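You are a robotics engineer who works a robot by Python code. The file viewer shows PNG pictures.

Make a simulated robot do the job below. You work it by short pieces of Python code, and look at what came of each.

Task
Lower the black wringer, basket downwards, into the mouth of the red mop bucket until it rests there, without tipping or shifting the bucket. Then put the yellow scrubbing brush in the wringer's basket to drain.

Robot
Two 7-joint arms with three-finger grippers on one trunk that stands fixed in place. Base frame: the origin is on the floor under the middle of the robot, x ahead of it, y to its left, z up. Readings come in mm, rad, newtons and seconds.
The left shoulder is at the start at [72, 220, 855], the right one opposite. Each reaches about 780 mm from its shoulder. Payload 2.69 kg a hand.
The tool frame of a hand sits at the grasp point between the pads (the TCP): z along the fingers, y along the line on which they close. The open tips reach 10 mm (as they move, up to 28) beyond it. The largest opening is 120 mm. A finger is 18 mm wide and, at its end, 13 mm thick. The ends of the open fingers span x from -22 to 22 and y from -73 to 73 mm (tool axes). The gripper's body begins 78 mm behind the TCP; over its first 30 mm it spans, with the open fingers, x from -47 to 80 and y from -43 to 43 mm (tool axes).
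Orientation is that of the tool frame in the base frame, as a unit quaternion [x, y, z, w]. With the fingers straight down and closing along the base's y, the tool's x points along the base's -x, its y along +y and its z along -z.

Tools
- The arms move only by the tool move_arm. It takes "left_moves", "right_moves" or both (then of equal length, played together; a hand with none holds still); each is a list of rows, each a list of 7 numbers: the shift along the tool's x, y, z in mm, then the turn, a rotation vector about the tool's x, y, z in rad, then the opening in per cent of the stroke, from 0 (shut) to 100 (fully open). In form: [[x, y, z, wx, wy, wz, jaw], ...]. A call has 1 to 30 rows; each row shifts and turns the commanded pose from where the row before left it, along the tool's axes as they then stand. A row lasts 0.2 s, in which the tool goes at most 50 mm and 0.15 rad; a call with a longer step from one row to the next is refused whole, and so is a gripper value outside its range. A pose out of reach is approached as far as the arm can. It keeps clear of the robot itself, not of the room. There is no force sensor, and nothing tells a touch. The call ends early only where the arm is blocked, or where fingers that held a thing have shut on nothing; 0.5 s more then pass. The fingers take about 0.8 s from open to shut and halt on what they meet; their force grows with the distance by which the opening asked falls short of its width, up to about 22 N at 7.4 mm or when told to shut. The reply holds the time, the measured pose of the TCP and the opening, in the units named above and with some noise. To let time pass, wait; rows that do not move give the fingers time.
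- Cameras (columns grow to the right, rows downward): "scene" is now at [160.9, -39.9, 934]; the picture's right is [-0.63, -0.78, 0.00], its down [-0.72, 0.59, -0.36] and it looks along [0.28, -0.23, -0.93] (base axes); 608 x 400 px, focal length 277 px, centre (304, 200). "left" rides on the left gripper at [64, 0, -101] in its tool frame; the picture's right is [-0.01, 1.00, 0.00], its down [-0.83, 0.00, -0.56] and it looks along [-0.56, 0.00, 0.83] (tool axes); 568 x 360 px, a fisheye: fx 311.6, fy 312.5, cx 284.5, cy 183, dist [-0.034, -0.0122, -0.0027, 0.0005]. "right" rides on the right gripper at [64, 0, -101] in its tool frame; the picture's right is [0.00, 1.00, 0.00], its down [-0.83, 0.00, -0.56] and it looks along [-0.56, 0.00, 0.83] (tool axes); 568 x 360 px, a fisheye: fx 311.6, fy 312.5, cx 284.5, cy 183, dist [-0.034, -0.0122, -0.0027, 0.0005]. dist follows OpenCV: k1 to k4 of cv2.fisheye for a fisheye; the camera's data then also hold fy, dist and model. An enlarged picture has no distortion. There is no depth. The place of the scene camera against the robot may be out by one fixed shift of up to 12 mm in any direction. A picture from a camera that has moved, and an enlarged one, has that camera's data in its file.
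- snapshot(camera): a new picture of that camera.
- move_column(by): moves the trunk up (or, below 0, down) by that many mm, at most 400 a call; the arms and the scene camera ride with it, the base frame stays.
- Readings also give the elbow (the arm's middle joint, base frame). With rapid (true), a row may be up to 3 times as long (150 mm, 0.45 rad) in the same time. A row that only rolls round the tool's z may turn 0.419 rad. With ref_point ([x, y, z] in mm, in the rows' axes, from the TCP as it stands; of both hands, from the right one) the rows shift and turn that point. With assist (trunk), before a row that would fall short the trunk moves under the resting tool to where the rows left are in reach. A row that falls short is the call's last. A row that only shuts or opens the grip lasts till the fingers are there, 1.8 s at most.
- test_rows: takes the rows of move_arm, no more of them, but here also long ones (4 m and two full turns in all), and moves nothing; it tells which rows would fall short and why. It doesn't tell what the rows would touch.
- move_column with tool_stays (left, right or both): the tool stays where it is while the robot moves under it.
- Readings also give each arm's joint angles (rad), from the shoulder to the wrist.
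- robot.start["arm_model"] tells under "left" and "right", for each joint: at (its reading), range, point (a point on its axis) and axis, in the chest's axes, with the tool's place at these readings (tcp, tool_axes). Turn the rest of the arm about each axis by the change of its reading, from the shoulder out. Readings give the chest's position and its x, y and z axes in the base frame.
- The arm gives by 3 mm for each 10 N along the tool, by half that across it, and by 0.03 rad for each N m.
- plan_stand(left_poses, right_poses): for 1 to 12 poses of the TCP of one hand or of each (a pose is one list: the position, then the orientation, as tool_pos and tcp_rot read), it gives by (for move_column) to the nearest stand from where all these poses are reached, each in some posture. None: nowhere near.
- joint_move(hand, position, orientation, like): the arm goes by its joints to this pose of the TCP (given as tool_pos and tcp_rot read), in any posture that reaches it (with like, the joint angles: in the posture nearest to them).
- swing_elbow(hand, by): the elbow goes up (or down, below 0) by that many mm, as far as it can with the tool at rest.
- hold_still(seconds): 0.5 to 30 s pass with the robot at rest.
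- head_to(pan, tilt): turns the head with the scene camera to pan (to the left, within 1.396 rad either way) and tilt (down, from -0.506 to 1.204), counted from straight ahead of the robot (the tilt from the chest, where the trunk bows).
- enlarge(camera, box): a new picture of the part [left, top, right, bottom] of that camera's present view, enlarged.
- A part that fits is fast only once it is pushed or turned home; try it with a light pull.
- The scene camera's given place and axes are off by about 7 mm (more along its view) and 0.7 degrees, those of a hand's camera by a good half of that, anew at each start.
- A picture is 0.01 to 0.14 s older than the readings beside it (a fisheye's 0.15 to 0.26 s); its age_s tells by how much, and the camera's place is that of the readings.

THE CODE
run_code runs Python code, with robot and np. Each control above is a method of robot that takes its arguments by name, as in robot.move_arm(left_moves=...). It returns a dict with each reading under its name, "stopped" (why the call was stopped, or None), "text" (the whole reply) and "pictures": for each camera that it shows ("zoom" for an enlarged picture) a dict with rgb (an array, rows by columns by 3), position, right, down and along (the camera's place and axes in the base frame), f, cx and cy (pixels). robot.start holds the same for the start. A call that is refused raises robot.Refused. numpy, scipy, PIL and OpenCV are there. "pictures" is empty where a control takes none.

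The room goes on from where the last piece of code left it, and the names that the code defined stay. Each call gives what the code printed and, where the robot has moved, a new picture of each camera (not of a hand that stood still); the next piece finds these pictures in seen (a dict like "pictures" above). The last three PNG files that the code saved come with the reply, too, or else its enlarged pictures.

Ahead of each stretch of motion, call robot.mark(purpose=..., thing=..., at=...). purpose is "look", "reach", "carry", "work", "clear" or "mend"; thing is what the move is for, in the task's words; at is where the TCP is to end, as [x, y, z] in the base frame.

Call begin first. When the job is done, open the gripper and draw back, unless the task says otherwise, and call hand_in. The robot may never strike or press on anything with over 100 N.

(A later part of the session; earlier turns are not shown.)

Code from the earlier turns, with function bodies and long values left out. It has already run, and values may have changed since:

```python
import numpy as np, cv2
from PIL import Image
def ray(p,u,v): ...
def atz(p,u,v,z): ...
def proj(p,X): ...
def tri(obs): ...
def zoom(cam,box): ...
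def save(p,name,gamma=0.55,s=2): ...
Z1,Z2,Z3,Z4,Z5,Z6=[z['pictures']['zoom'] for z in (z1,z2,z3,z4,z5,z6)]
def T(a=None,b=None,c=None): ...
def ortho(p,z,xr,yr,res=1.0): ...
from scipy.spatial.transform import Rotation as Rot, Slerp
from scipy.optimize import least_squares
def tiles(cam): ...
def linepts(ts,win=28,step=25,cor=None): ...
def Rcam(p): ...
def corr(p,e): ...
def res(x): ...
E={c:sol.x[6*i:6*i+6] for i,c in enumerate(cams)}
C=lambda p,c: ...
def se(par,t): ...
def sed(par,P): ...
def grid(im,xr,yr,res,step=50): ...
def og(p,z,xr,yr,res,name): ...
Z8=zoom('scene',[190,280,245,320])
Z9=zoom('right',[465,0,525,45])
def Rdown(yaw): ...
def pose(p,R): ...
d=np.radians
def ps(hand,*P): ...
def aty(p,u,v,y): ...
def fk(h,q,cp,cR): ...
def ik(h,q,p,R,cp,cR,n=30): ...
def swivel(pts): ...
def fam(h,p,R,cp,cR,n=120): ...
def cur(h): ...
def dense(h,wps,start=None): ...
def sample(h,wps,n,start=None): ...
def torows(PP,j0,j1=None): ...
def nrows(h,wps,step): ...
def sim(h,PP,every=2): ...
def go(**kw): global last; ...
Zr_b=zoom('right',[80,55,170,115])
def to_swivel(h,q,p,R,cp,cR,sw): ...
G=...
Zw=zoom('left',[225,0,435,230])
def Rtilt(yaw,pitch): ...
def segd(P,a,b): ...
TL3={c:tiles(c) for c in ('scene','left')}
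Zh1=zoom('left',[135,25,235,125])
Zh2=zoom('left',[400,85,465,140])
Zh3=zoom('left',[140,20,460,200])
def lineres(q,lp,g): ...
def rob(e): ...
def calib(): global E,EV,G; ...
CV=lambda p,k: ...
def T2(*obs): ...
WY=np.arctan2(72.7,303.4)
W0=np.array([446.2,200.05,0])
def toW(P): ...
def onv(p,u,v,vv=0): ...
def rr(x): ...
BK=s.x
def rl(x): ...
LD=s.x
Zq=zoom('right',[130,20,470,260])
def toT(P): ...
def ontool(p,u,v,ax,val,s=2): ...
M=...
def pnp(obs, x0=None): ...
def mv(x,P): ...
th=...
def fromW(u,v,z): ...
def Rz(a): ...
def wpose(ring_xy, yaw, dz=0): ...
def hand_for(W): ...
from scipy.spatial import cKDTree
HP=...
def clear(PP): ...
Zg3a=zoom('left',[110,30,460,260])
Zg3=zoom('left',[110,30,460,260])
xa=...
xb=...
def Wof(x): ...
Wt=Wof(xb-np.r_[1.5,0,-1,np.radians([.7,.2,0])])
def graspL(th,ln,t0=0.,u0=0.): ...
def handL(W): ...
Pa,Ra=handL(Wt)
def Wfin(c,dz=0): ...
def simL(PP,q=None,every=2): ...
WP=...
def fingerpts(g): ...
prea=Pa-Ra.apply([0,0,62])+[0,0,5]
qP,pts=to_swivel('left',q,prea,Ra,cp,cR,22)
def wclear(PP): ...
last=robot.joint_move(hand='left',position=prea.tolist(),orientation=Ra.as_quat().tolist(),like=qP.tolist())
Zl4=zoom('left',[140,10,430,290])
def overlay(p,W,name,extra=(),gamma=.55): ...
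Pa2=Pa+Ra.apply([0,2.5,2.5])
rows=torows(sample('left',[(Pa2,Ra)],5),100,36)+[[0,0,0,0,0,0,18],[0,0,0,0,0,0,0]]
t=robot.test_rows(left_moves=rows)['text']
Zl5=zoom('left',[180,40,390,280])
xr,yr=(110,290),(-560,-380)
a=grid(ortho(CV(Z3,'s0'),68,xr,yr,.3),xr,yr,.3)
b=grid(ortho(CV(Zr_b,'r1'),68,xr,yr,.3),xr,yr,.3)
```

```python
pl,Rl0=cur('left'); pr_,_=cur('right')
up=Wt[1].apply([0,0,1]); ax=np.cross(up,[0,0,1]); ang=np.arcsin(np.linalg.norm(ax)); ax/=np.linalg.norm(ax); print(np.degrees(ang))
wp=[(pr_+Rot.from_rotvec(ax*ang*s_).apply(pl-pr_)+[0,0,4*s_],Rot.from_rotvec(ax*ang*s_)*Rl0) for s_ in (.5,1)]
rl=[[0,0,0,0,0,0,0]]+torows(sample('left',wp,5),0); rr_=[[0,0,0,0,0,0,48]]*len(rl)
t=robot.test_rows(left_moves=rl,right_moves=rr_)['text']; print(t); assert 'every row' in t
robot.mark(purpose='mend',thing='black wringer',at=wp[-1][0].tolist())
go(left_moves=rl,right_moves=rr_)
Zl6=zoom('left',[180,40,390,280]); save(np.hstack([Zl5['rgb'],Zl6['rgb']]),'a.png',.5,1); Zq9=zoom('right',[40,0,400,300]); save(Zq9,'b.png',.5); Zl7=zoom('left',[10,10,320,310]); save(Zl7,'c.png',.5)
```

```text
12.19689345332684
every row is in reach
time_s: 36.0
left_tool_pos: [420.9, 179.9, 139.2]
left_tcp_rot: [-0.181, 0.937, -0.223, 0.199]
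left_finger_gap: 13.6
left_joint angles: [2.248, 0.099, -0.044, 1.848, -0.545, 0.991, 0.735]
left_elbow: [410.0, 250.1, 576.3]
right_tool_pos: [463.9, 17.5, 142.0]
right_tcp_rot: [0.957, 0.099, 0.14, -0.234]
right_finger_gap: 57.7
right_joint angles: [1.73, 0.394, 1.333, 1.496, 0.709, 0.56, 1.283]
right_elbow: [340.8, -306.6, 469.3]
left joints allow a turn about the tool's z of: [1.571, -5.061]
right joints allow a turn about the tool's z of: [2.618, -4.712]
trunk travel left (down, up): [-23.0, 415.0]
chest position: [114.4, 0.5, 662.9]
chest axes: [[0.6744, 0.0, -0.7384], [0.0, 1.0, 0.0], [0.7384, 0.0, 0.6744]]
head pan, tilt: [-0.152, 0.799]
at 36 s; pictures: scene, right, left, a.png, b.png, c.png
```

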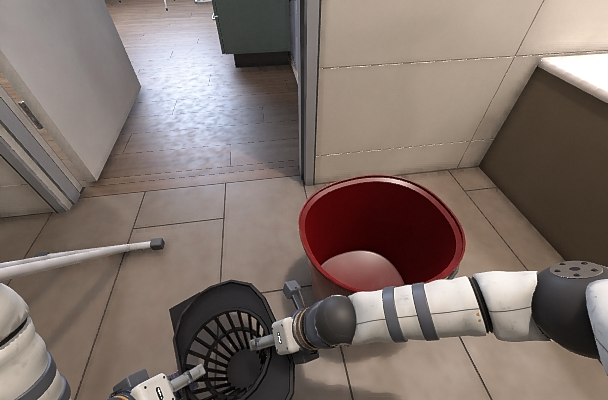

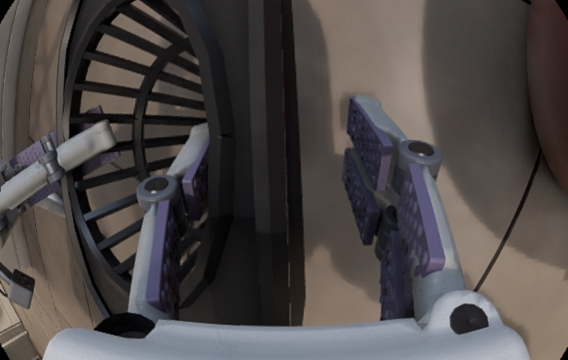

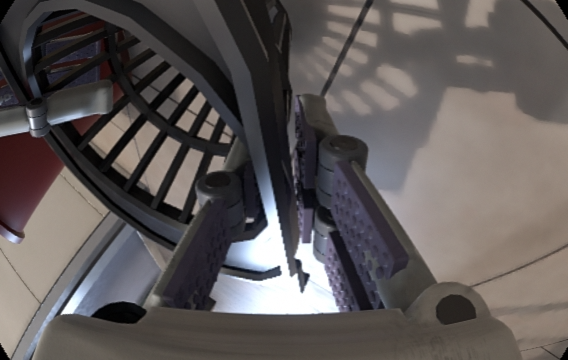

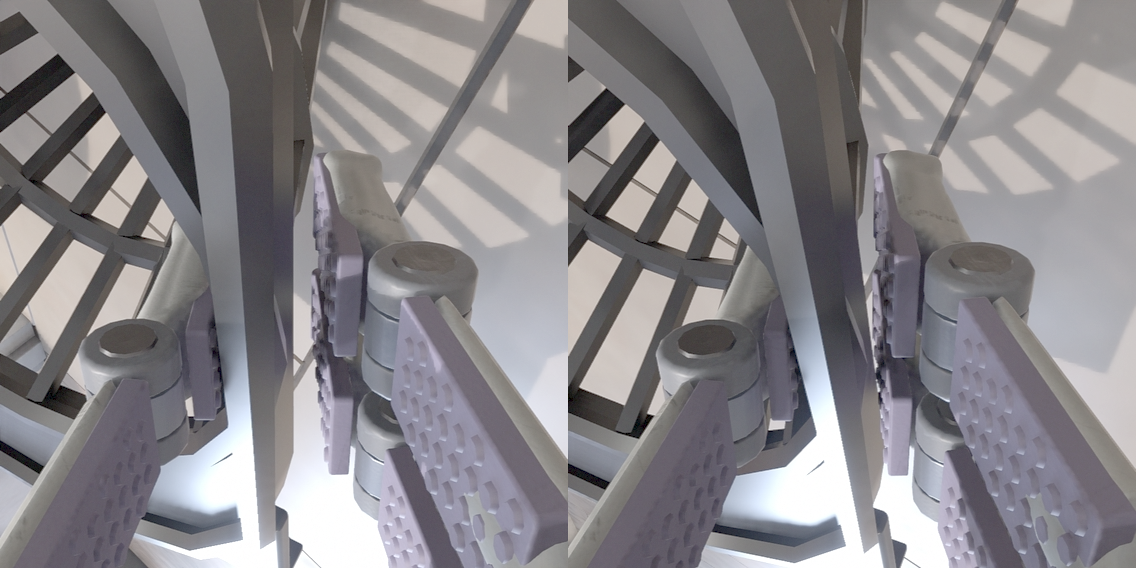

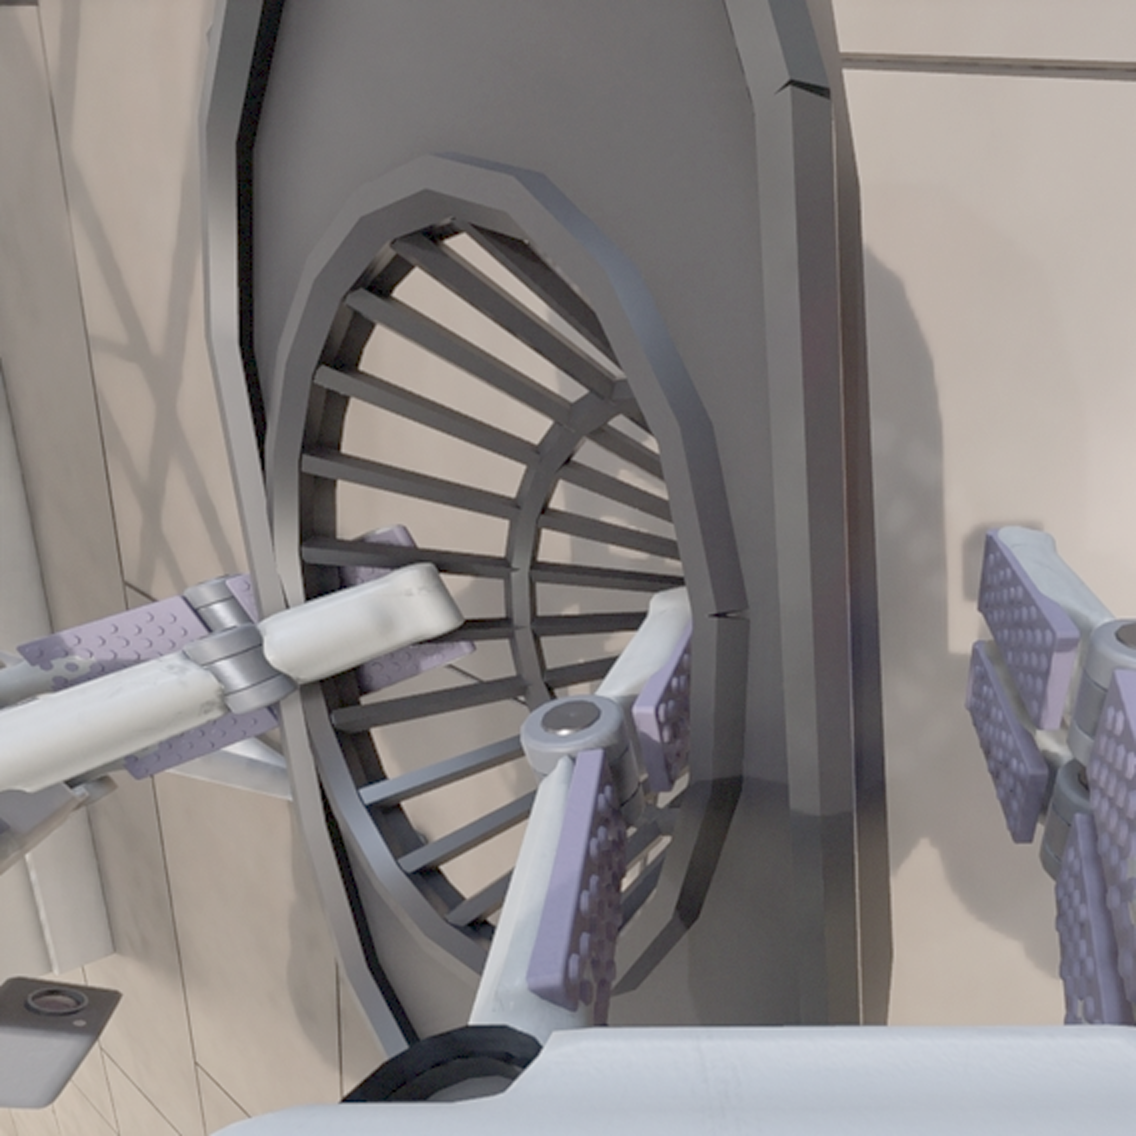

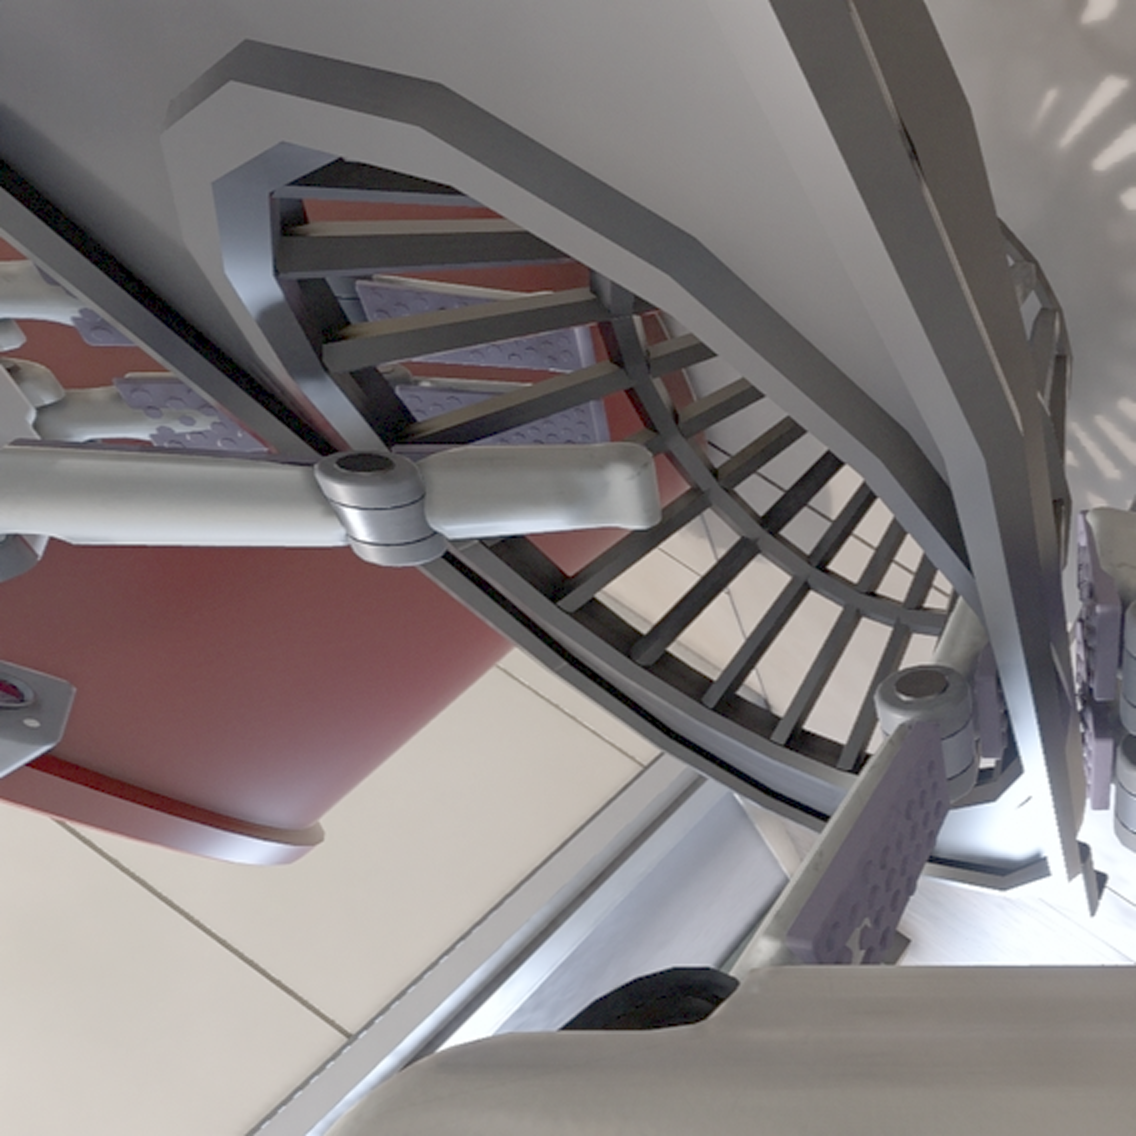

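```python
MW={k:toW(M[k]).astype(float) for k in M if k[0]!='r'}
for k in range(20): MW['k%d'%k]=np.array([-0.5+84.3*np.sin(k*np.pi/10),-83.3-84.3*np.cos(k*np.pi/10),126.5])
def fitW(obs,W):
    def mk(x): return W[0]+x[:3],Rot.from_rotvec(x[3:])*W[1]
    def f(x):
        p_,R=mk(x); return np.concatenate([(proj(p,p_+R.apply(MW[k]))[0]*2+.5-uv)*500/p['f'] for p,k,uv in obs])
    s=least_squares(f,np.zeros(6),x_scale=[1,1,1,.01,.01,.01]); Wn_=mk(s.x)
    print('origin',Wn_[0].round(1),'yaw,pitch(v),roll(u)',np.degrees(Wn_[1].as_euler('ZYX')).round(1),'res',s.fun.round(0)); return Wn_
baseW=np.c_[43*np.cos(th),-83+43*np.sin(th),0*th]
oL=[(C(Zl7,'left'),k,uv) for k,uv in dict(k12=(875,458),k13=(667,273),k14=(425,127),k15=(231,82),k16=(163,130),o3=(987,462),ftop=(1092,913),fhook=(1107,875),seam=(555,672)).items()]
oR=[(C(Zq9,'right'),k,uv) for k,uv in dict(k0=(717,615),k1=(679,428),k19=(683,918),seam=(791,88),o4=(210,340)).items()]
Wg=wpose([443,101],d(16),25)
WL=fitW(oL,Wg); WR=fitW(oR,Wg)
for W in (WL,WR): print((W[0]+W[1].apply(baseW))[:,2].min())
pl,Rl0=cur('left'); GL_p2=WL[1].inv().apply(pl-WL[0]); GL_R2=WL[1].inv()*Rl0; print(GL_p2,GL_R2.as_matrix())
g=last['left_finger_gap']/2
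for P in ([4,g,25],[-4,g,25],[22,g,25],[-22,g,25],[0,-g,-23],[0,-g,25],[22,g,-23],[-22,g,-23]):
    w=GL_p2+GL_R2.apply(P); print(P,w.round(1),'r',np.hypot(w[0],w[1]+83.3).round(1),'wall r',round(40+(w[2]-4)*41/118,1))
```

```text
origin [416.  169.1  28.2] yaw,pitch(v),roll(u) [20.5  3.1 -6.7] res [-11.   1.  -9.   5. -10.   3.   8.  -1.   4.   5.  21.  -8.   2.   4.   2.  -1. -14. -17.]
origin [405.3 156.9  40.9] yaw,pitch(v),roll(u) [20.4  7.3 -7.2] res [ -36.   72.  -25.   44.   -5. -103.   52.  -28.   -7.   35.]
32.34625014388454
43.56655198327899
[  2.3012  -4.7109 111.5198] [[-0.9335  0.0839  0.3486]
 [-0.061   0.9209 -0.3851]
 [-0.3533 -0.3808 -0.8545]]
[4, 6.8, 25] [ 7.9 -8.3 86.2] r 75.4 wall r 68.5
[-4, 6.8, 25] [15.3 -7.8 89. ] r 77.0 wall r 69.5
[22, 6.8, 25] [-8.9 -9.4 79.8] r 74.4 wall r 66.3
[-22, 6.8, 25] [32.1 -6.7 95.3] r 83.0 wall r 71.7
[0, -6.8, -23] [ -6.3  -2.1 133.8] r 81.4 wall r 85.1
[0, -6.8, 25] [ 10.4 -20.6  92.7] r 63.6 wall r 70.8
[22, 6.8, -23] [-25.7   9.1 120.8] r 95.9 wall r 80.6
[-22, 6.8, -23] [ 15.4  11.8 136.4] r 96.3 wall r 86.0
at 36 s; pictures: none, as the robot has not moved
```

```python
Wstart=(W0.copy(),Rz(WY))
IM=[ # camera, fixed start pose or a guess, points
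 (CV(Zw,'l2'),None,dict(A=(470,37),B=(325,101),C=(178,270),D=(138,470),k14=(650,317),k15=(537,326),k16=(426,371),k17=(337,453),k18=(281,551),k19=(262,647),k0=(276,742),o1=(713,11),k13=(762,347),k12=(853,416))),
 (CV(Zh3,'l3'),None,dict(o1=(140,574),o2=(261,516),o3=(445,519),o4=(852,612),k13=(368,583),k14=(316,622),k15=(305,665))),
 (CV(Zh1,'l3'),None,dict(o1=(479,841),o2=(852,667),k14=(1025,990),k15=(967,1122),ntop=(200,355),nhook=(233,201),nhookin=(293,213),nroot=(956,460))),
 (CV(Zh2,'l3'),None,dict(ftop=(877,643),fhook=(832,466),fhookin=(790,459),froot=(228,440),o4=(103,588))),
 (CV(Z8,'s0'),None,dict(ntop=(545,690),o1=(625,331),o2=(268,383),A=(889,80),k14=(44,115),k15=(243,90))),
 (CV(Z9,'r0'),None,dict(ntop=(820,280),o1=(616,455),o2=(733,601),o3=(721,828),A=(383,478))),
 (CV(Z5,'r0'),None,dict(ftop=(475,987),seam=(143,900),Dout=(182,597))),
 (CV(Z4,'l0'),None,dict(ftop=(857,977),seam=(270,857),k0=(287,674),A=(451,61),B=(331,109),C=(213,248),D=(176,422))),
 (C(Zq,'right'),Wstart,dict(A=(379,185),B=(319,398),C=(351,633),D=(470,777),k13=(948,76),k14=(800,192),k15=(686,338),k16=(624,480),k17=(609,612),k18=(632,709),k19=(688,778),k0=(757,821))),
 (CV(Zg3a,'l3'),Wof(xa),dict(ntop=(55,342),nhook=(67,299),nroot=(282,367),froot=(844,464),ftop=(991,500),fhook=(985,464),o1=(162,477),o2=(250,426),o3=(417,423),o4=(797,487),A=(164,551),C=(262,637),D=(348,664))),
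 (CV(Zg3,'l3'),Wof(xb),dict(ntop=(68,305),nhook=(84,280),nroot=(287,339),froot=(833,449),ftop=(981,484),fhook=(970,457),o1=(161,463),o2=(252,390),o3=(413,384),o4=(792,466),A=(158,556),C=(248,669),D=(336,711))),
 (C(Zl7,'left'),WL,dict(k12=(875,458),k13=(667,273),k14=(425,127),k15=(231,82),k16=(163,130),o3=(987,462),ftop=(1092,913),fhook=(1107,875),seam=(555,672))),
 (C(Zq9,'right'),WL,dict(k0=(717,615),k1=(679,428),k19=(712,780),k18=(683,918),seam=(791,88),o4=(210,340),k4=(423,156))),
]
keys=sorted({k for _,_,o in IM for k in o}); M0=np.array([MW[k] for k in keys])
def fba(x):
    Mx=dict(zip(keys,M0+x[:3*len(keys)].reshape(-1,3))); r=[x[:3*len(keys)]/3]; rg=x[-4:]
    for i,(p,W,o) in enumerate(IM):
        dx=x[3*len(keys)+6*i:3*len(keys)+6*i+6]; Wb=W or Wstart
        P=Wb[0]+dx[:3]+(Rot.from_rotvec(dx[3:])*Wb[1]).apply([Mx[k] for k in o])
        r.append(rob((proj(p,P)*2+.5-np.array(list(o.values()))).ravel()/2.5))
        if W is None: r+=[dx[:3]/1.,dx[3:]/.003]
    for k in keys:
        if k[0]=='k': a=int(k[1:])*np.pi/10; r.append((Mx[k]-[rg[0]+rg[2]*np.sin(a),rg[1]-rg[2]*np.cos(a),rg[3]])/[1.5,1.5,.1])
        if k in ('A','B','C','D','o1','o2','o3','o4','seam','Dout'): r.append([(Mx[k][2]-128.7)/.3])
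    return np.concatenate(r)
sb=least_squares(fba,np.r_[np.zeros(3*len(keys)+6*len(IM)),-.5,-83.3,84.3,126.5],x_scale=np.r_[np.ones(3*len(keys)),np.tile([1,1,1,.01,.01,.01],len(IM)),np.ones(4)],max_nfev=60)
print(sb.cost,sb.x[-4:])
for k in range(20): rg=sb.x[-4:]; MW['k%d'%k]=np.array([rg[0]+rg[2]*np.sin(k*np.pi/10),rg[1]-rg[2]*np.cos(k*np.pi/10),rg[3]])
MW.update(zip(keys,M0+sb.x[:3*len(keys)].reshape(-1,3))); print({k:MW[k].round(1).tolist() for k in keys})
WL=fitW([(IM[-2][0],k,uv) for k,uv in IM[-2][2].items()],WL); WR=fitW([(IM[-1][0],k,uv) for k,uv in IM[-1][2].items()],WL)
```

```text
56.471223352689286 [ -0.0723 -82.7573  85.8393 125.1577]
{'A': [-142.7, -88.2, 128.7], 'B': [-139.6, -120.1, 128.7], 'C': [-117.2, -159.0, 128.6], 'D': [-78.3, -181.6, 128.7], 'Dout': [-81.6, -187.8, 128.7], 'fhook': [157.2, 0.1, 99.0], 'fhookin': [152.9, 0.0, 99.2], 'froot': [96.8, -0.8, 109.6], 'ftop': [156.1, 0.2, 116.8], 'k0': [0.3, -168.3, 125.2], 'k1': [27.1, -164.3, 125.2], 'k12': [-49.8, -13.6, 125.2], 'k13': [-69.5, -32.4, 125.2], 'k14': [-81.8, -56.0, 125.1], 'k15': [-86.0, -82.8, 125.2], 'k16': [-82.4, -109.0, 125.1], 'k17': [-69.8, -133.8, 125.2], 'k18': [-50.7, -152.9, 125.2], 'k19': [-26.3, -163.8, 125.2], 'k4': [81.0, -109.1, 125.2], 'nhook': [-156.6, 0.1, 99.5], 'nhookin': [-151.9, -0.1, 99.0], 'nroot': [-95.0, -0.5, 109.9], 'ntop': [-155.9, -0.2, 116.9], 'o1': [-135.6, -42.0, 128.8], 'o2': [-102.0, -8.2, 128.7], 'o3': [-54.5, 4.7, 128.7], 'o4': [76.5, 0.6, 128.7], 'seam': [56.9, -190.1, 128.7]}
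origin [417.  167.1  28.3] yaw,pitch(v),roll(u) [21.   3.3 -7.2] res [ 1.  1. -2. -2. -5. -1.  8.  0. -2.  2.  1.  1.  4.  2.  4. -3. -9. -5.]
origin [420.7 169.4  28.1] yaw,pitch(v),roll(u) [20.3  1.5 -7.2] res [ -0.   3.   0.   2.  -0.   8.  -4. -12.   3.  -4.  -1.   3.   1.   2.]
at 36 s; pictures: none, as the robot has not moved
```

```python
WM=((WL[0]+WR[0])/2,Rot.concatenate([WL[1],WL[1],WR[1]]).mean())
GL_p=WM[1].inv().apply(pl-WM[0]); GL_R=WM[1].inv()*Rl0; print(GL_p,GL_R.as_matrix())
cp=np.array(last['chest position']); cR=np.array(last['chest axes']).T
for c in (-20,-35,-50):
    P,R=handL(Wfin(c))
    for nm,cpp,cRR in (('now',cp,cR),('low',cp+[6,0,-23],Rot.from_euler('y',d(49)).as_matrix())):
        q,e,pts=ik('left',[2.3,-0.3,1.0,0.9,1.4,0.5,-1.3],P,R,cpp,cRR,60); print(c,nm,P.round(),q.round(2),round(e,4),np.linalg.norm(pts[5]-pts[1]).round(),round(swivel(pts)))
Pfl,Rfl=handL(Wfin(-35))
Rlv=Rz(d(18))*GL_R
wpC=[([424,165,190],Rlv),([432,128,312],Rlv),([470,25,422],Rfl),(Pfl+[-10,30,138],Rfl),(Pfl+[0,0,100],Rfl),(Pfl,Rfl)]
PCl=sample('left',wpC,26); simL(PCl); print(wclear(PCl))
print(robot.test_rows(left_moves=torows(PCl,0))['text'])
```

```text
[  0.7242  -3.8048 111.5901] [[-0.9364  0.0854  0.3403]
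 [-0.0538  0.9236 -0.3797]
 [-0.3467 -0.3738 -0.8603]]
-20 now [ 599. -160.  288.] [ 2.32 -0.29  0.93  0.97  1.41  0.6  -1.46] 0.0 522.0 -59
-20 low [ 599. -160.  288.] [ 2.42 -0.26  0.95  1.07  1.4   0.63 -1.4 ] 0.0 510.0 -58
-35 now [ 601. -175.  288.] [ 2.29 -0.34  0.95  0.86  1.47  0.62 -1.54] 0.0 533.0 -61
-35 low [ 601. -175.  288.] [ 2.39 -0.31  0.97  0.97  1.45  0.65 -1.47] 0.0 521.0 -60
-50 now [ 604. -190.  288.] [ 2.16 -0.36  1.16  0.73  1.32  0.73 -1.66] 0.0 544.0 -77
-50 low [ 604. -190.  288.] [ 2.35 -0.37  0.98  0.86  1.5   0.67 -1.55] 0.0 533.0 -61
0 [421. 180. 139.] [ 2.25  0.1  -0.04  1.85 -0.54  0.99  0.73] 0.0 el [410. 250. 575.] sw 6 leg 140 board 231
2 [423. 172. 168.] [ 2.36 -0.   -0.04  1.99 -0.39  0.98  0.64] 0.0 el [418. 222. 609.] sw 5 leg 166 board 211
4 [426. 156. 224.] [ 2.57 -0.07 -0.01  2.18 -0.3   0.96  0.61] 0.0 el [419. 199. 668.] sw 2 leg 177 board 173
6 [429. 141. 280.] [ 2.78 -0.11  0.04  2.34 -0.26  0.91  0.63] 0.0 el [407. 187. 729.] sw 0 leg 183 board 139
8 [435. 117. 332.] [2.92 0.24 0.33 2.43 0.12 0.76 0.06] 0.0 el [389. 280. 766.] sw -27 leg 137 board 47
10 [446.  85. 379.] [ 2.92  0.46  0.64  2.43  0.61  0.76 -0.52] 0.0 el [371. 336. 762.] sw -47 leg 108 board 30
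12 [462.  44. 416.] [ 2.91  0.46  0.86  2.34  0.93  0.77 -0.81] 0.0 el [373. 331. 765.] sw -54 leg 111 board 28
14 [489.  -6. 423.] [ 2.9   0.29  0.92  2.15  1.08  0.72 -0.87] 0.0 el [386. 282. 771.] sw -52 leg 136 board 41
16 [525. -52. 425.] [ 2.87  0.14  0.95  1.91  1.25  0.67 -1.01] 0.0 el [395. 238. 766.] sw -50 leg 158 board 77
18 [561. -97. 425.] [ 2.81 -0.    0.98  1.63  1.45  0.66 -1.22] 0.0 el [401. 196. 749.] sw -50 leg 179 board 121
20 [ 592. -146.  426.] [ 2.71 -0.16  1.03  1.3   1.62  0.72 -1.45] 0.0 el [403. 152. 719.] sw -53 leg 201 board 174
22 [ 601. -175.  381.] [ 2.56 -0.28  1.    1.07  1.61  0.7  -1.51] 0.0 el [400. 117. 675.] sw -55 leg 219 board 228
24 [ 601. -175.  323.] [ 2.42 -0.33  0.92  0.96  1.56  0.62 -1.51] 0.0 el [396. 105. 635.] sw -55 leg 226 board 262
26 [ 601. -175.  288.] [ 2.31 -0.36  0.88  0.86  1.54  0.59 -1.54] 0.0 el [390.  98. 607.] sw -56 leg 231 board 287
[122, 117, 108, 95, 78, 63, 55, 47, 51, 62, 53, 42, 27, 24, 25, 26, 27, 43, 69, 93, 105, 99, 83, 61, 32, 9, 3]
every row is in reach
at 36 s; pictures: scene
```

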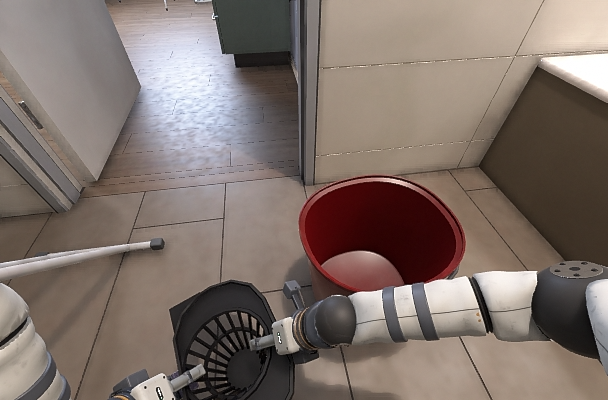

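```python
bd=np.array([np.cos(d(47)),np.sin(d(47)),0]); al=d(38)
zt=-np.sin(al)*bd-np.cos(al)*np.array([0,0,1.]); xt=np.cos(al)*bd-np.sin(al)*np.array([0,0,1.])
Rbr=Rot.from_matrix(np.stack([xt,np.cross(zt,xt),zt],1)); Pbr=np.array([140,-521,66.])+92*bd
prebr=Pbr-Rbr.apply([0,0,75]); print(Pbr,prebr)
p0,R0=cur('right'); slr=Slerp([0,1],Rot.concatenate([R0,Rbr]))
wpR=[(p0-R0.apply([0,0,46])+[-16,-3,0],R0),([385,-70,200],R0),([335,-170,185],slr(.1)),([280,-320,150],slr(.55)),(prebr,Rbr)]
n=18; PR=sample('right',wpR,n); rr_=torows(PR,48,55)
wpL=[([424,160,190],Rlv),([432,115,305],Rlv),([440,92,350],Rz(d(16))*GL_R)]
PLs=sample('left',wpL,12); PLs=[PLs[0]]*(n-12)+PLs; rl=torows(PLs,0)
cb=clear(PR); cw=[round(cKDTree(p+(R*GL_R.inv()).apply(WP-GL_p)).query(a+b.apply(np.r_[fingerpts(58)+[0,0,9],HP]))[0].min()) for (p,R),(a,b) in zip(PLs,PR)]
print(cb,cw,wclear(PLs),sep='\n'); sim('right',PR,3)
print(np.linalg.norm(np.array(rr_)[:,:3],axis=1).max(),np.linalg.norm(np.array(rr_)[:,3:6],axis=1).max())
t=robot.test_rows(left_moves=rl,right_moves=rr_)['text']; print(t)
```

```text
[ 202.7438 -453.7155   66.    ] [ 234.2349 -419.9455  125.1008]
[(23, 36), (19, 40), (22, 54), (24, 71), (29, 88), (33, 100), (35, 109), (40, 117), (48, 123), (54, 123), (60, 122), (68, 119), (79, 116), (95, 116), (108, 113), (122, 108), (134, 105), (143, 105), (148, 105)]
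[18, 19, 6, 3, 11, 35, 70, 104, 136, 168, 189, 193, 195, 201, 213, 221, 234, 247, 255]
[122, 122, 122, 122, 122, 122, 122, 118, 109, 98, 87, 71, 56, 46, 38, 33, 40, 52, 52]
right 0 [464.  18. 142.] [1.73 0.4  1.33 1.5  0.7  0.56 1.29] 0.0 elbow [ 342. -307.  469.] wrist [415. -87. 330.] 95
right 3 [417. -30. 192.] [1.73 0.66 1.36 1.91 0.56 0.71 1.39] 0.0 elbow [ 318. -376.  490.] wrist [ 368. -135.  380.] 95
right 6 [ 354. -128.  193.] [1.7  1.01 1.26 2.13 0.49 0.61 1.31] 0.0 elbow [ 259. -451.  527.] wrist [ 313. -227.  386.] 79
right 9 [ 311. -234.  171.] [1.92 1.17 0.98 2.08 0.86 0.58 0.84] 0.0 elbow [ 241. -479.  572.] wrist [ 310. -299.  382.] 58
right 12 [ 283. -313.  152.] [2.04 1.12 0.84 1.96 1.1  0.79 0.51] 0.0 elbow [ 257. -473.  580.] wrist [ 328. -322.  367.] 51
right 15 [ 254. -381.  135.] [2.03 1.01 0.75 1.81 1.14 0.98 0.39] 0.0 elbow [ 280. -456.  566.] wrist [ 332. -327.  334.] 43
right 18 [ 234. -420.  125.] [1.96 0.88 0.68 1.69 1.14 1.11 0.35] 0.0 elbow [ 299. -433.  543.] wrist [ 327. -321.  299.] 36
39.483485093863365 0.11965315138509722
every row is in reach
at 36 s; pictures: scene
```

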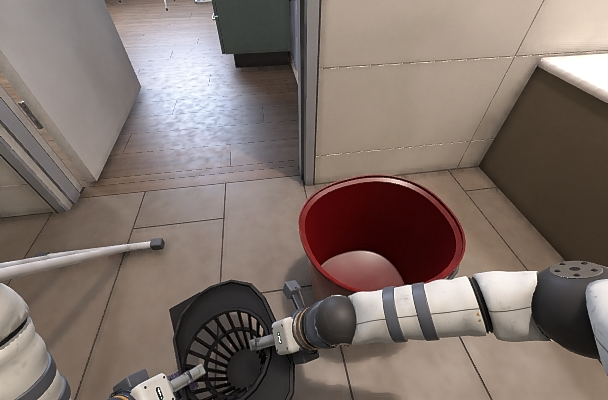

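```python
wpR=[(p0+R0.apply([0,-7,-55])+[-13,-3,0],R0),([418,-16,222],R0),([378,-85,225],R0),([335,-180,200],slr(.1)),([280,-320,155],slr(.55)),(prebr,Rbr)]
PR=sample('right',wpR,n); rr_=torows(PR,52,55)
Wnow=cKDTree(WM[0]+WM[1].apply(WP))
cb=clear(PR); cw=[round(cKDTree(p+(R*GL_R.inv()).apply(WP-GL_p)).query(a+b.apply(np.r_[fingerpts(62)+[0,0,9],HP]))[0].min()) for (p,R),(a,b) in zip(PLs,PR)]
print(cb[:7],cw[:8])
t=robot.test_rows(left_moves=rl,right_moves=rr_)['text']; print(t)
if 'every row' in t and min(cw)>=10 and min(min(c) for c in cb)>=17:
    robot.mark(purpose='carry',thing='black wringer',at=Pfl.tolist())
    go(left_moves=rl,right_moves=rr_)
    Zl8=zoom('left',[10,10,320,310]); save(Zl8,'a.png',.5)
```

```text
[(23, 36), (19, 40), (24, 56), (41, 86), (43, 100), (42, 109), (43, 117)] [20, 20, 6, 20, 32, 44, 67, 94]
every row is in reach
at 36 s; pictures: scene
```

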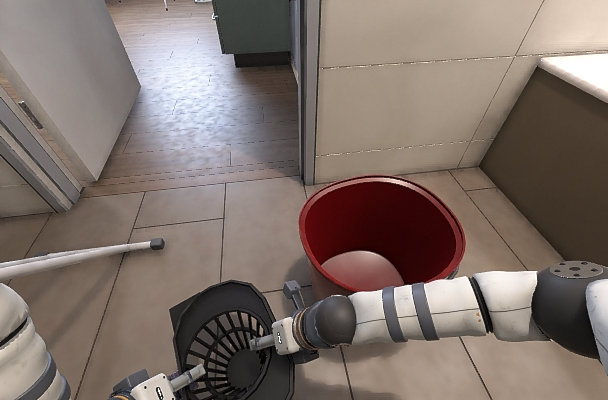

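```python
robot.mark(purpose='carry',thing='black wringer',at=Pfl.tolist())
go(left_moves=rl,right_moves=rr_)
Zl8=zoom('left',[10,10,320,310]); save(Zl8,'a.png',.5)
```

```text
time_s: 40.1
left_tool_pos: [438.6, 96.1, 349.4]
left_tcp_rot: [-0.127, 0.954, -0.172, 0.209]
left_finger_gap: 13.6
left_joint angles: [2.955, 0.241, 0.414, 2.429, 0.236, 0.733, -0.033]
left_elbow: [384.8, 280.4, 775.1]
right_tool_pos: [235.9, -419.8, 127.4]
right_tcp_rot: [0.865, 0.379, -0.301, 0.129]
right_finger_gap: 65.4
right_joint angles: [1.915, 0.915, 0.778, 1.689, 1.117, 1.168, 0.309]
right_elbow: [286.5, -438.4, 538.5]
left joints allow a turn about the tool's z of: [2.967, -4.887]
right joints allow a turn about the tool's z of: [2.793, -3.491]
trunk travel left (down, up): [-23.0, 415.0]
chest position: [114.3, -0.6, 664.2]
chest axes: [[0.6746, 0.0, -0.7382], [0.0, 1.0, 0.0], [0.7382, 0.0001, 0.6746]]
head pan, tilt: [-0.152, 0.799]
at 40 s; pictures: scene, right, left, a.png
```

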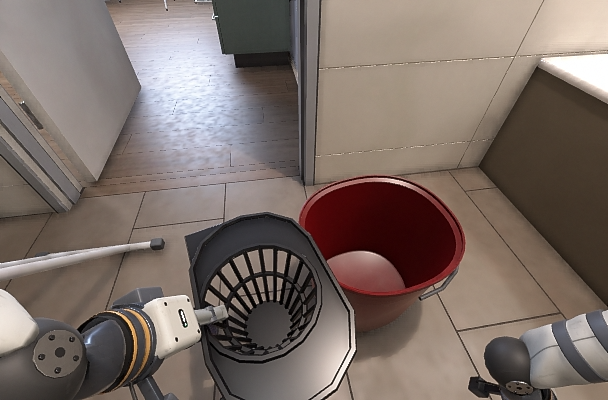

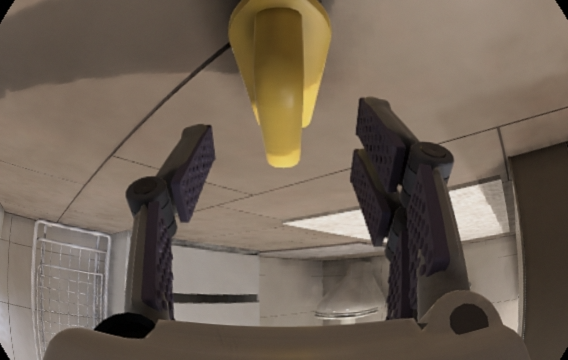

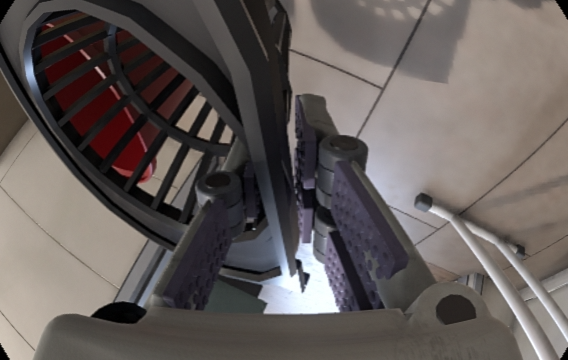

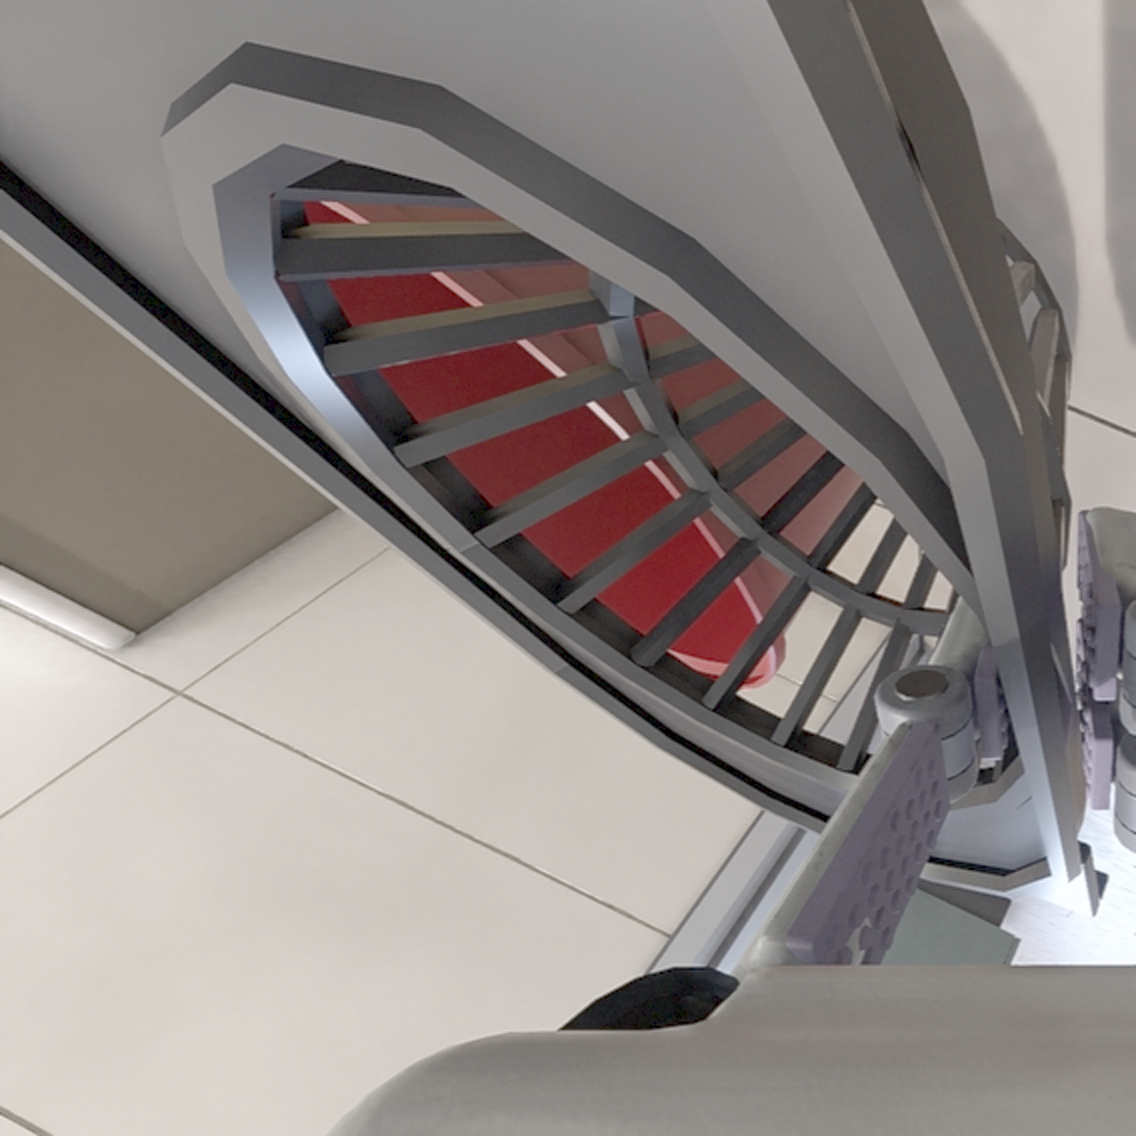

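```python
Zs7=zoom('scene',[290,165,480,315]); Zs8=zoom('scene',[170,200,370,400]); TLs7=tiles('scene')
Ph,Rh=handL(Wfin(-35,30))
wpL=[([452,62,405],Rz(d(15))*GL_R),([485,5,428],Rz(d(13))*GL_R),(Ph+[-18,38,108],Rh),(Ph+[0,0,60],Rh),(Ph,Rh)]
PLs=sample('left',wpL,16); rl=torows(PLs,0); simL(PLs); wc=wclear(PLs); print(wc)
t=robot.test_rows(left_moves=rl)['text']; print(t)
if 'every row' in t and min(wc[:-2])>20:
    robot.mark(purpose='carry',thing='black wringer',at=Pfl.tolist())
    go(left_moves=rl)
    Zl9=zoom('left',[10,10,320,310]); save(Zl9,'a.png',.5); Zs9=zoom('scene',[290,140,490,320]); save(Zs9,'b.png'); Zl10=zoom('left',[265,235,345,312]); save(Zl10,'c.png',.7)
```

```text
0 [439.  96. 349.] [ 2.95  0.24  0.41  2.43  0.23  0.74 -0.03] 0.0 el [386. 278. 775.] sw -31 leg 139 board 41
2 [444.  81. 382.] [ 2.93  0.44  0.65  2.44  0.6   0.78 -0.47] 0.0 el [373. 328. 766.] sw -47 leg 113 board 27
4 [464.  39. 419.] [ 2.92  0.42  0.87  2.33  0.94  0.81 -0.73] 0.0 el [376. 319. 769.] sw -54 leg 118 board 25
6 [496. -12. 428.] [ 2.92  0.26  0.93  2.12  1.11  0.73 -0.84] 0.0 el [386. 272. 776.] sw -51 leg 141 board 44
8 [532. -61. 428.] [ 2.87  0.1   0.95  1.86  1.29  0.67 -1.02] 0.0 el [395. 226. 767.] sw -49 leg 164 board 85
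10 [ 567. -111.  427.] [ 2.79 -0.05  0.98  1.56  1.49  0.67 -1.26] 0.0 el [402. 183. 746.] sw -50 leg 186 board 134
12 [ 594. -160.  410.] [ 2.66 -0.21  1.02  1.22  1.61  0.71 -1.46] 0.0 el [403. 136. 705.] sw -53 leg 209 board 195
14 [ 601. -175.  354.] [ 2.5  -0.3   0.96  1.03  1.58  0.66 -1.5 ] 0.0 el [399. 111. 659.] sw -55 leg 223 board 242
16 [ 601. -175.  318.] [ 2.4  -0.33  0.91  0.95  1.55  0.61 -1.51] 0.0 el [396. 104. 632.] sw -55 leg 227 board 265
[55, 55, 51, 39, 24, 29, 29, 29, 34, 56, 81, 98, 98, 85, 64, 39, 27]
every row is in reach
time_s: 43.7
left_tool_pos: [601.3, -172.9, 317.3]
left_tcp_rot: [-0.073, 0.962, -0.18, 0.192]
left_finger_gap: 13.6
left_joint angles: [2.3, -0.265, 1.122, 0.953, 1.354, 0.738, -1.553]
left_elbow: [397.8, 120.0, 608.6]
right_tool_pos: [236.4, -419.6, 127.2]
right_tcp_rot: [0.866, 0.379, -0.301, 0.129]
right_finger_gap: 65.4
right_joint angles: [1.916, 0.916, 0.778, 1.693, 1.115, 1.168, 0.311]
right_elbow: [286.5, -438.4, 538.5]
left joints allow a turn about the tool's z of: [1.396, -5.061]
trunk travel left (down, up): [-23.0, 415.0]
chest position: [112.9, 0.1, 662.0]
chest axes: [[0.6743, 0.0, -0.7385], [0.0, 1.0, 0.0001], [0.7385, 0.0, 0.6743]]
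head pan, tilt: [-0.152, 0.799]
at 44 s; pictures: scene, left, a.png, b.png, c.png
```

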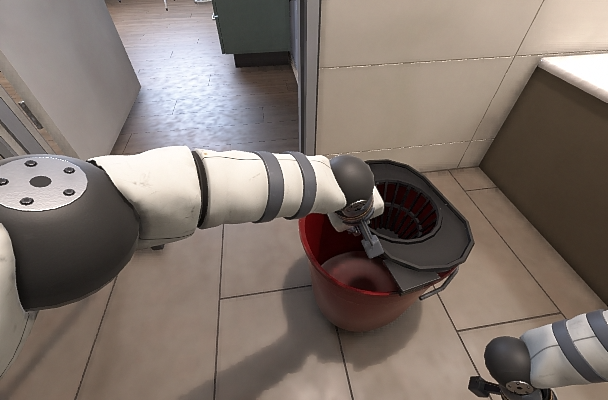

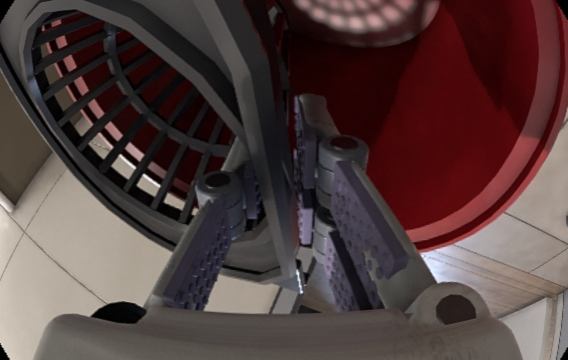

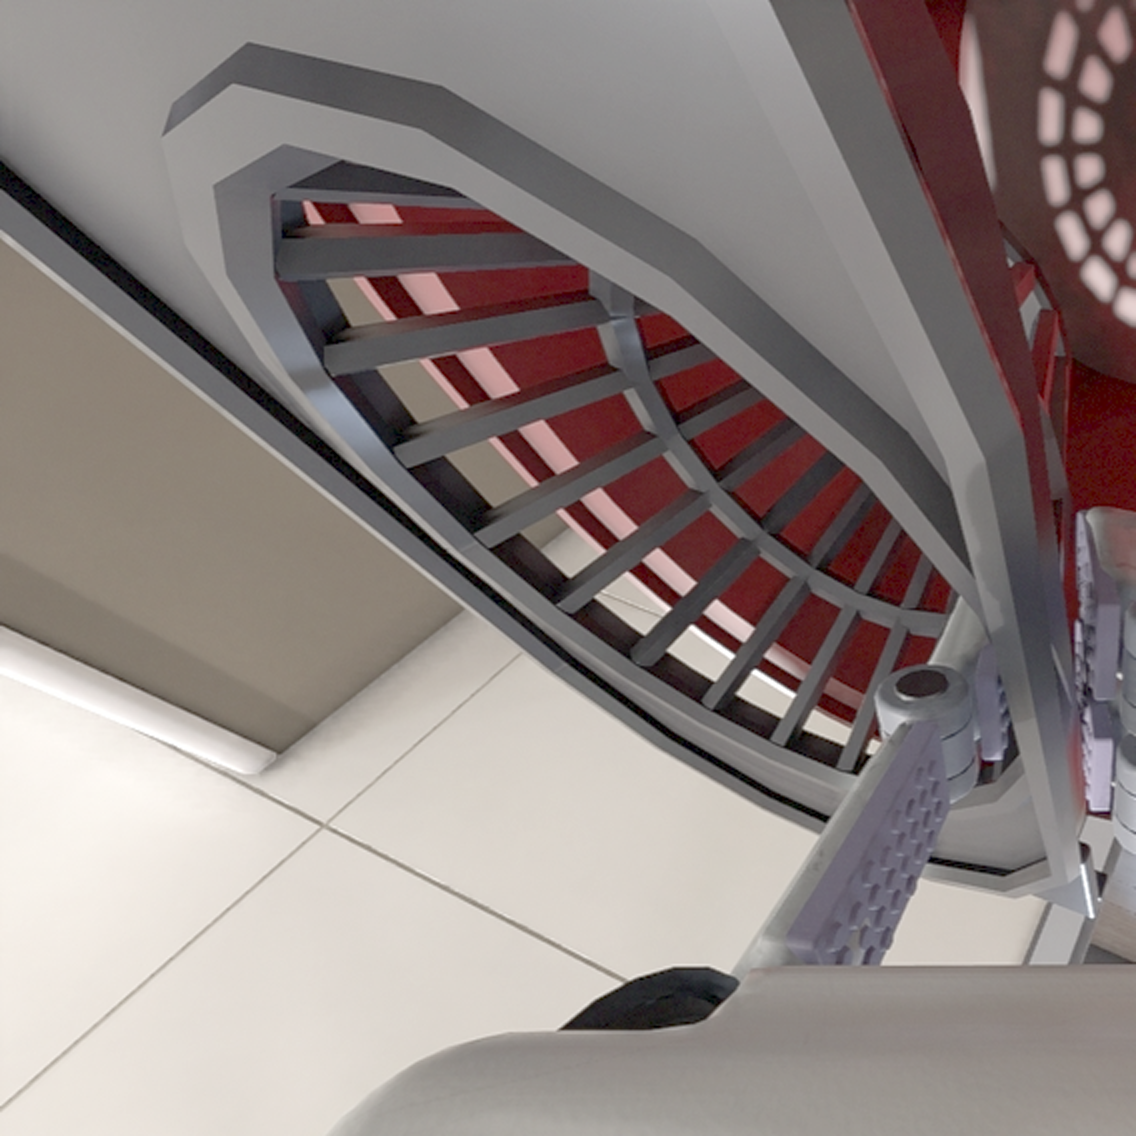

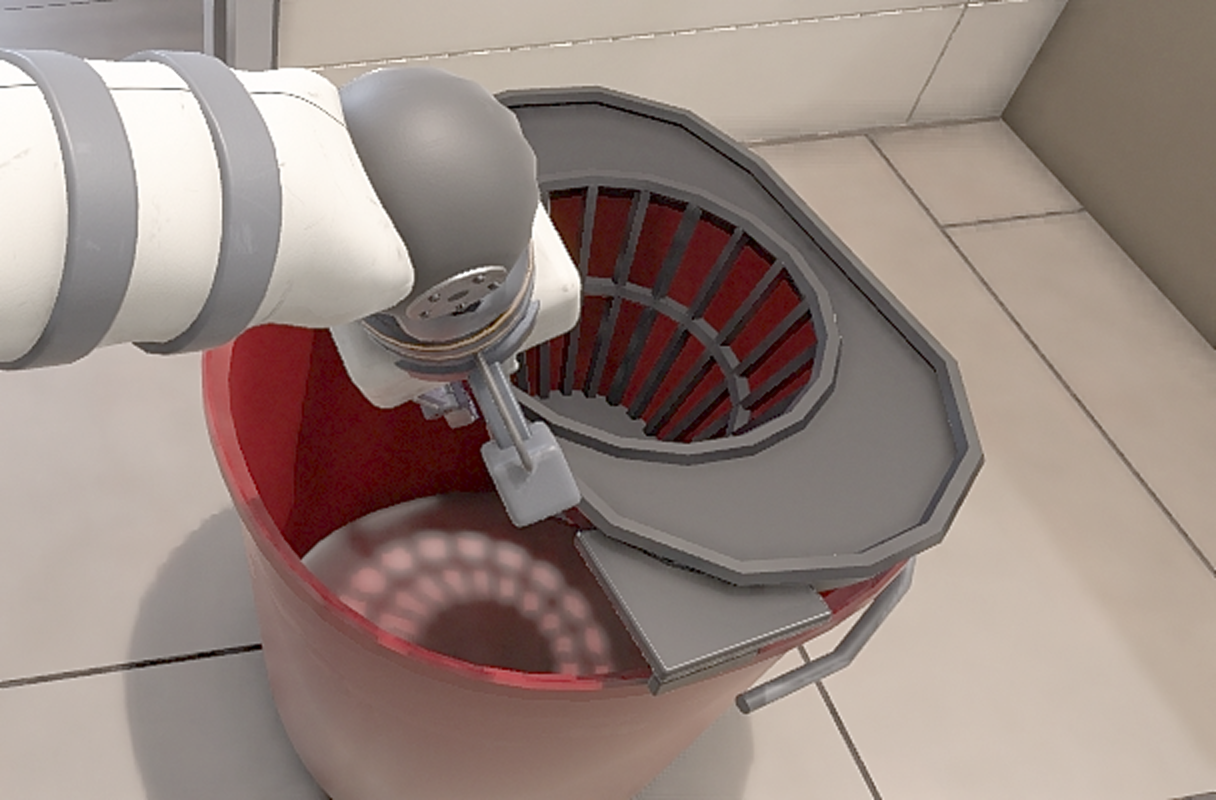

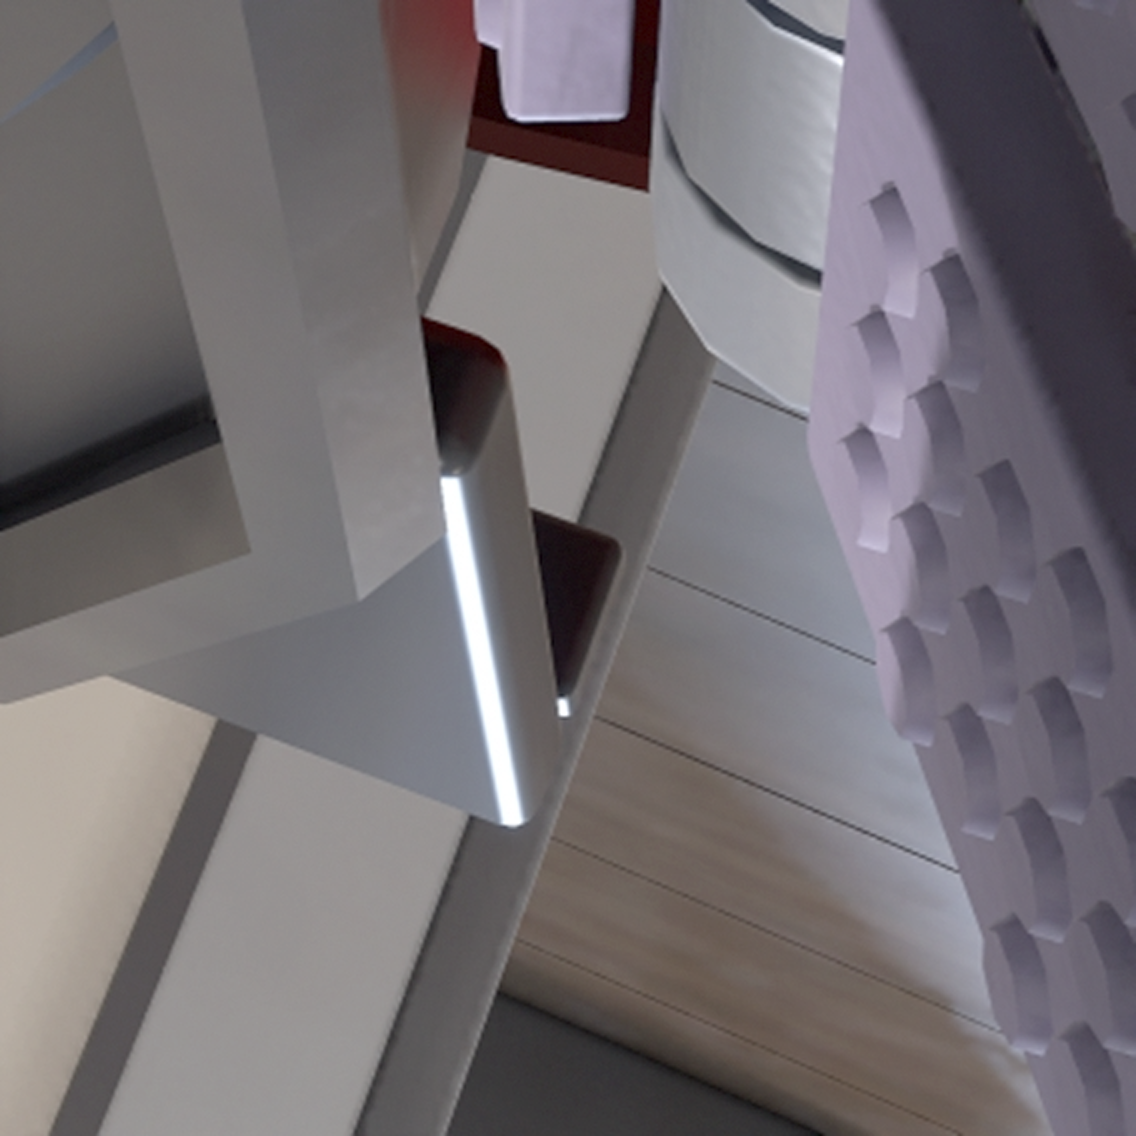

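```python
TLs9=tiles('scene')
def refine_cam(ts,c):
    lp=linepts(ts,win=14,step=20,cor=lambda t:C(t,c))
    f=lambda x: np.r_[rob(lineres(corr(ts[0],E[c]+x),lp,G)),x[:3]/4,x[3:]/.003]
    s=least_squares(f,np.zeros(6),x_scale=[1,1,1,.002,.002,.002]); print(len(lp),s.x,round(s.cost,1)); return E[c]+s.x,lp
EV['s9'],LP9=refine_cam(TLs9,'scene'); EV['s7'],_=refine_cam(TLs7,'scene')
Zs10=zoom('scene',[370,235,480,308]); Zs11=zoom('scene',[365,150,480,250]); Zl11=zoom('left',[410,60,568,260])
def ov(p,W,name,gamma=.55):
    a=cv2.resize((255*(p['rgb']/255.)**gamma).astype(np.uint8),None,fx=2,fy=2,interpolation=cv2.INTER_CUBIC)
    t_=np.linspace(0,2*np.pi,120)
    for P,col in ((W[0]+W[1].apply(np.array(list(MW.values()))),(255,255,0)),(np.c_[se(BK[:6],t_),np.full(120,BK[6])],(0,255,0)),(np.c_[se(LD[:6],t_),np.full(120,LD[6])],(0,255,255))):
        P=P[(P-p['position'])@p['along']>5]
        for u,v in proj(p,P)*2+.5:
            if abs(u)<5000 and abs(v)<5000: cv2.circle(a,(int(round(u)),int(round(v))),2,col,-1)
    Image.fromarray(a).save(name)
pl,Rl0=cur('left'); Rw=Rl0*GL_R.inv(); Wh=(pl-Rw.apply(GL_p),Rw)
ov(CV(Zs10,'s9'),Wh,'a.png'); ov(CV(Zs11,'s9'),Wh,'b.png'); ov(C(Zl11,'left'),Wh,'c.png')
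```

```text
110 [ 0.1926  0.8682  0.6941 -0.0003  0.0003 -0.    ] 1.9
104 [-0.0175  0.682   0.8587 -0.0005  0.0006  0.0001] 7.1
at 44 s; pictures: a.png, b.png, c.png
```

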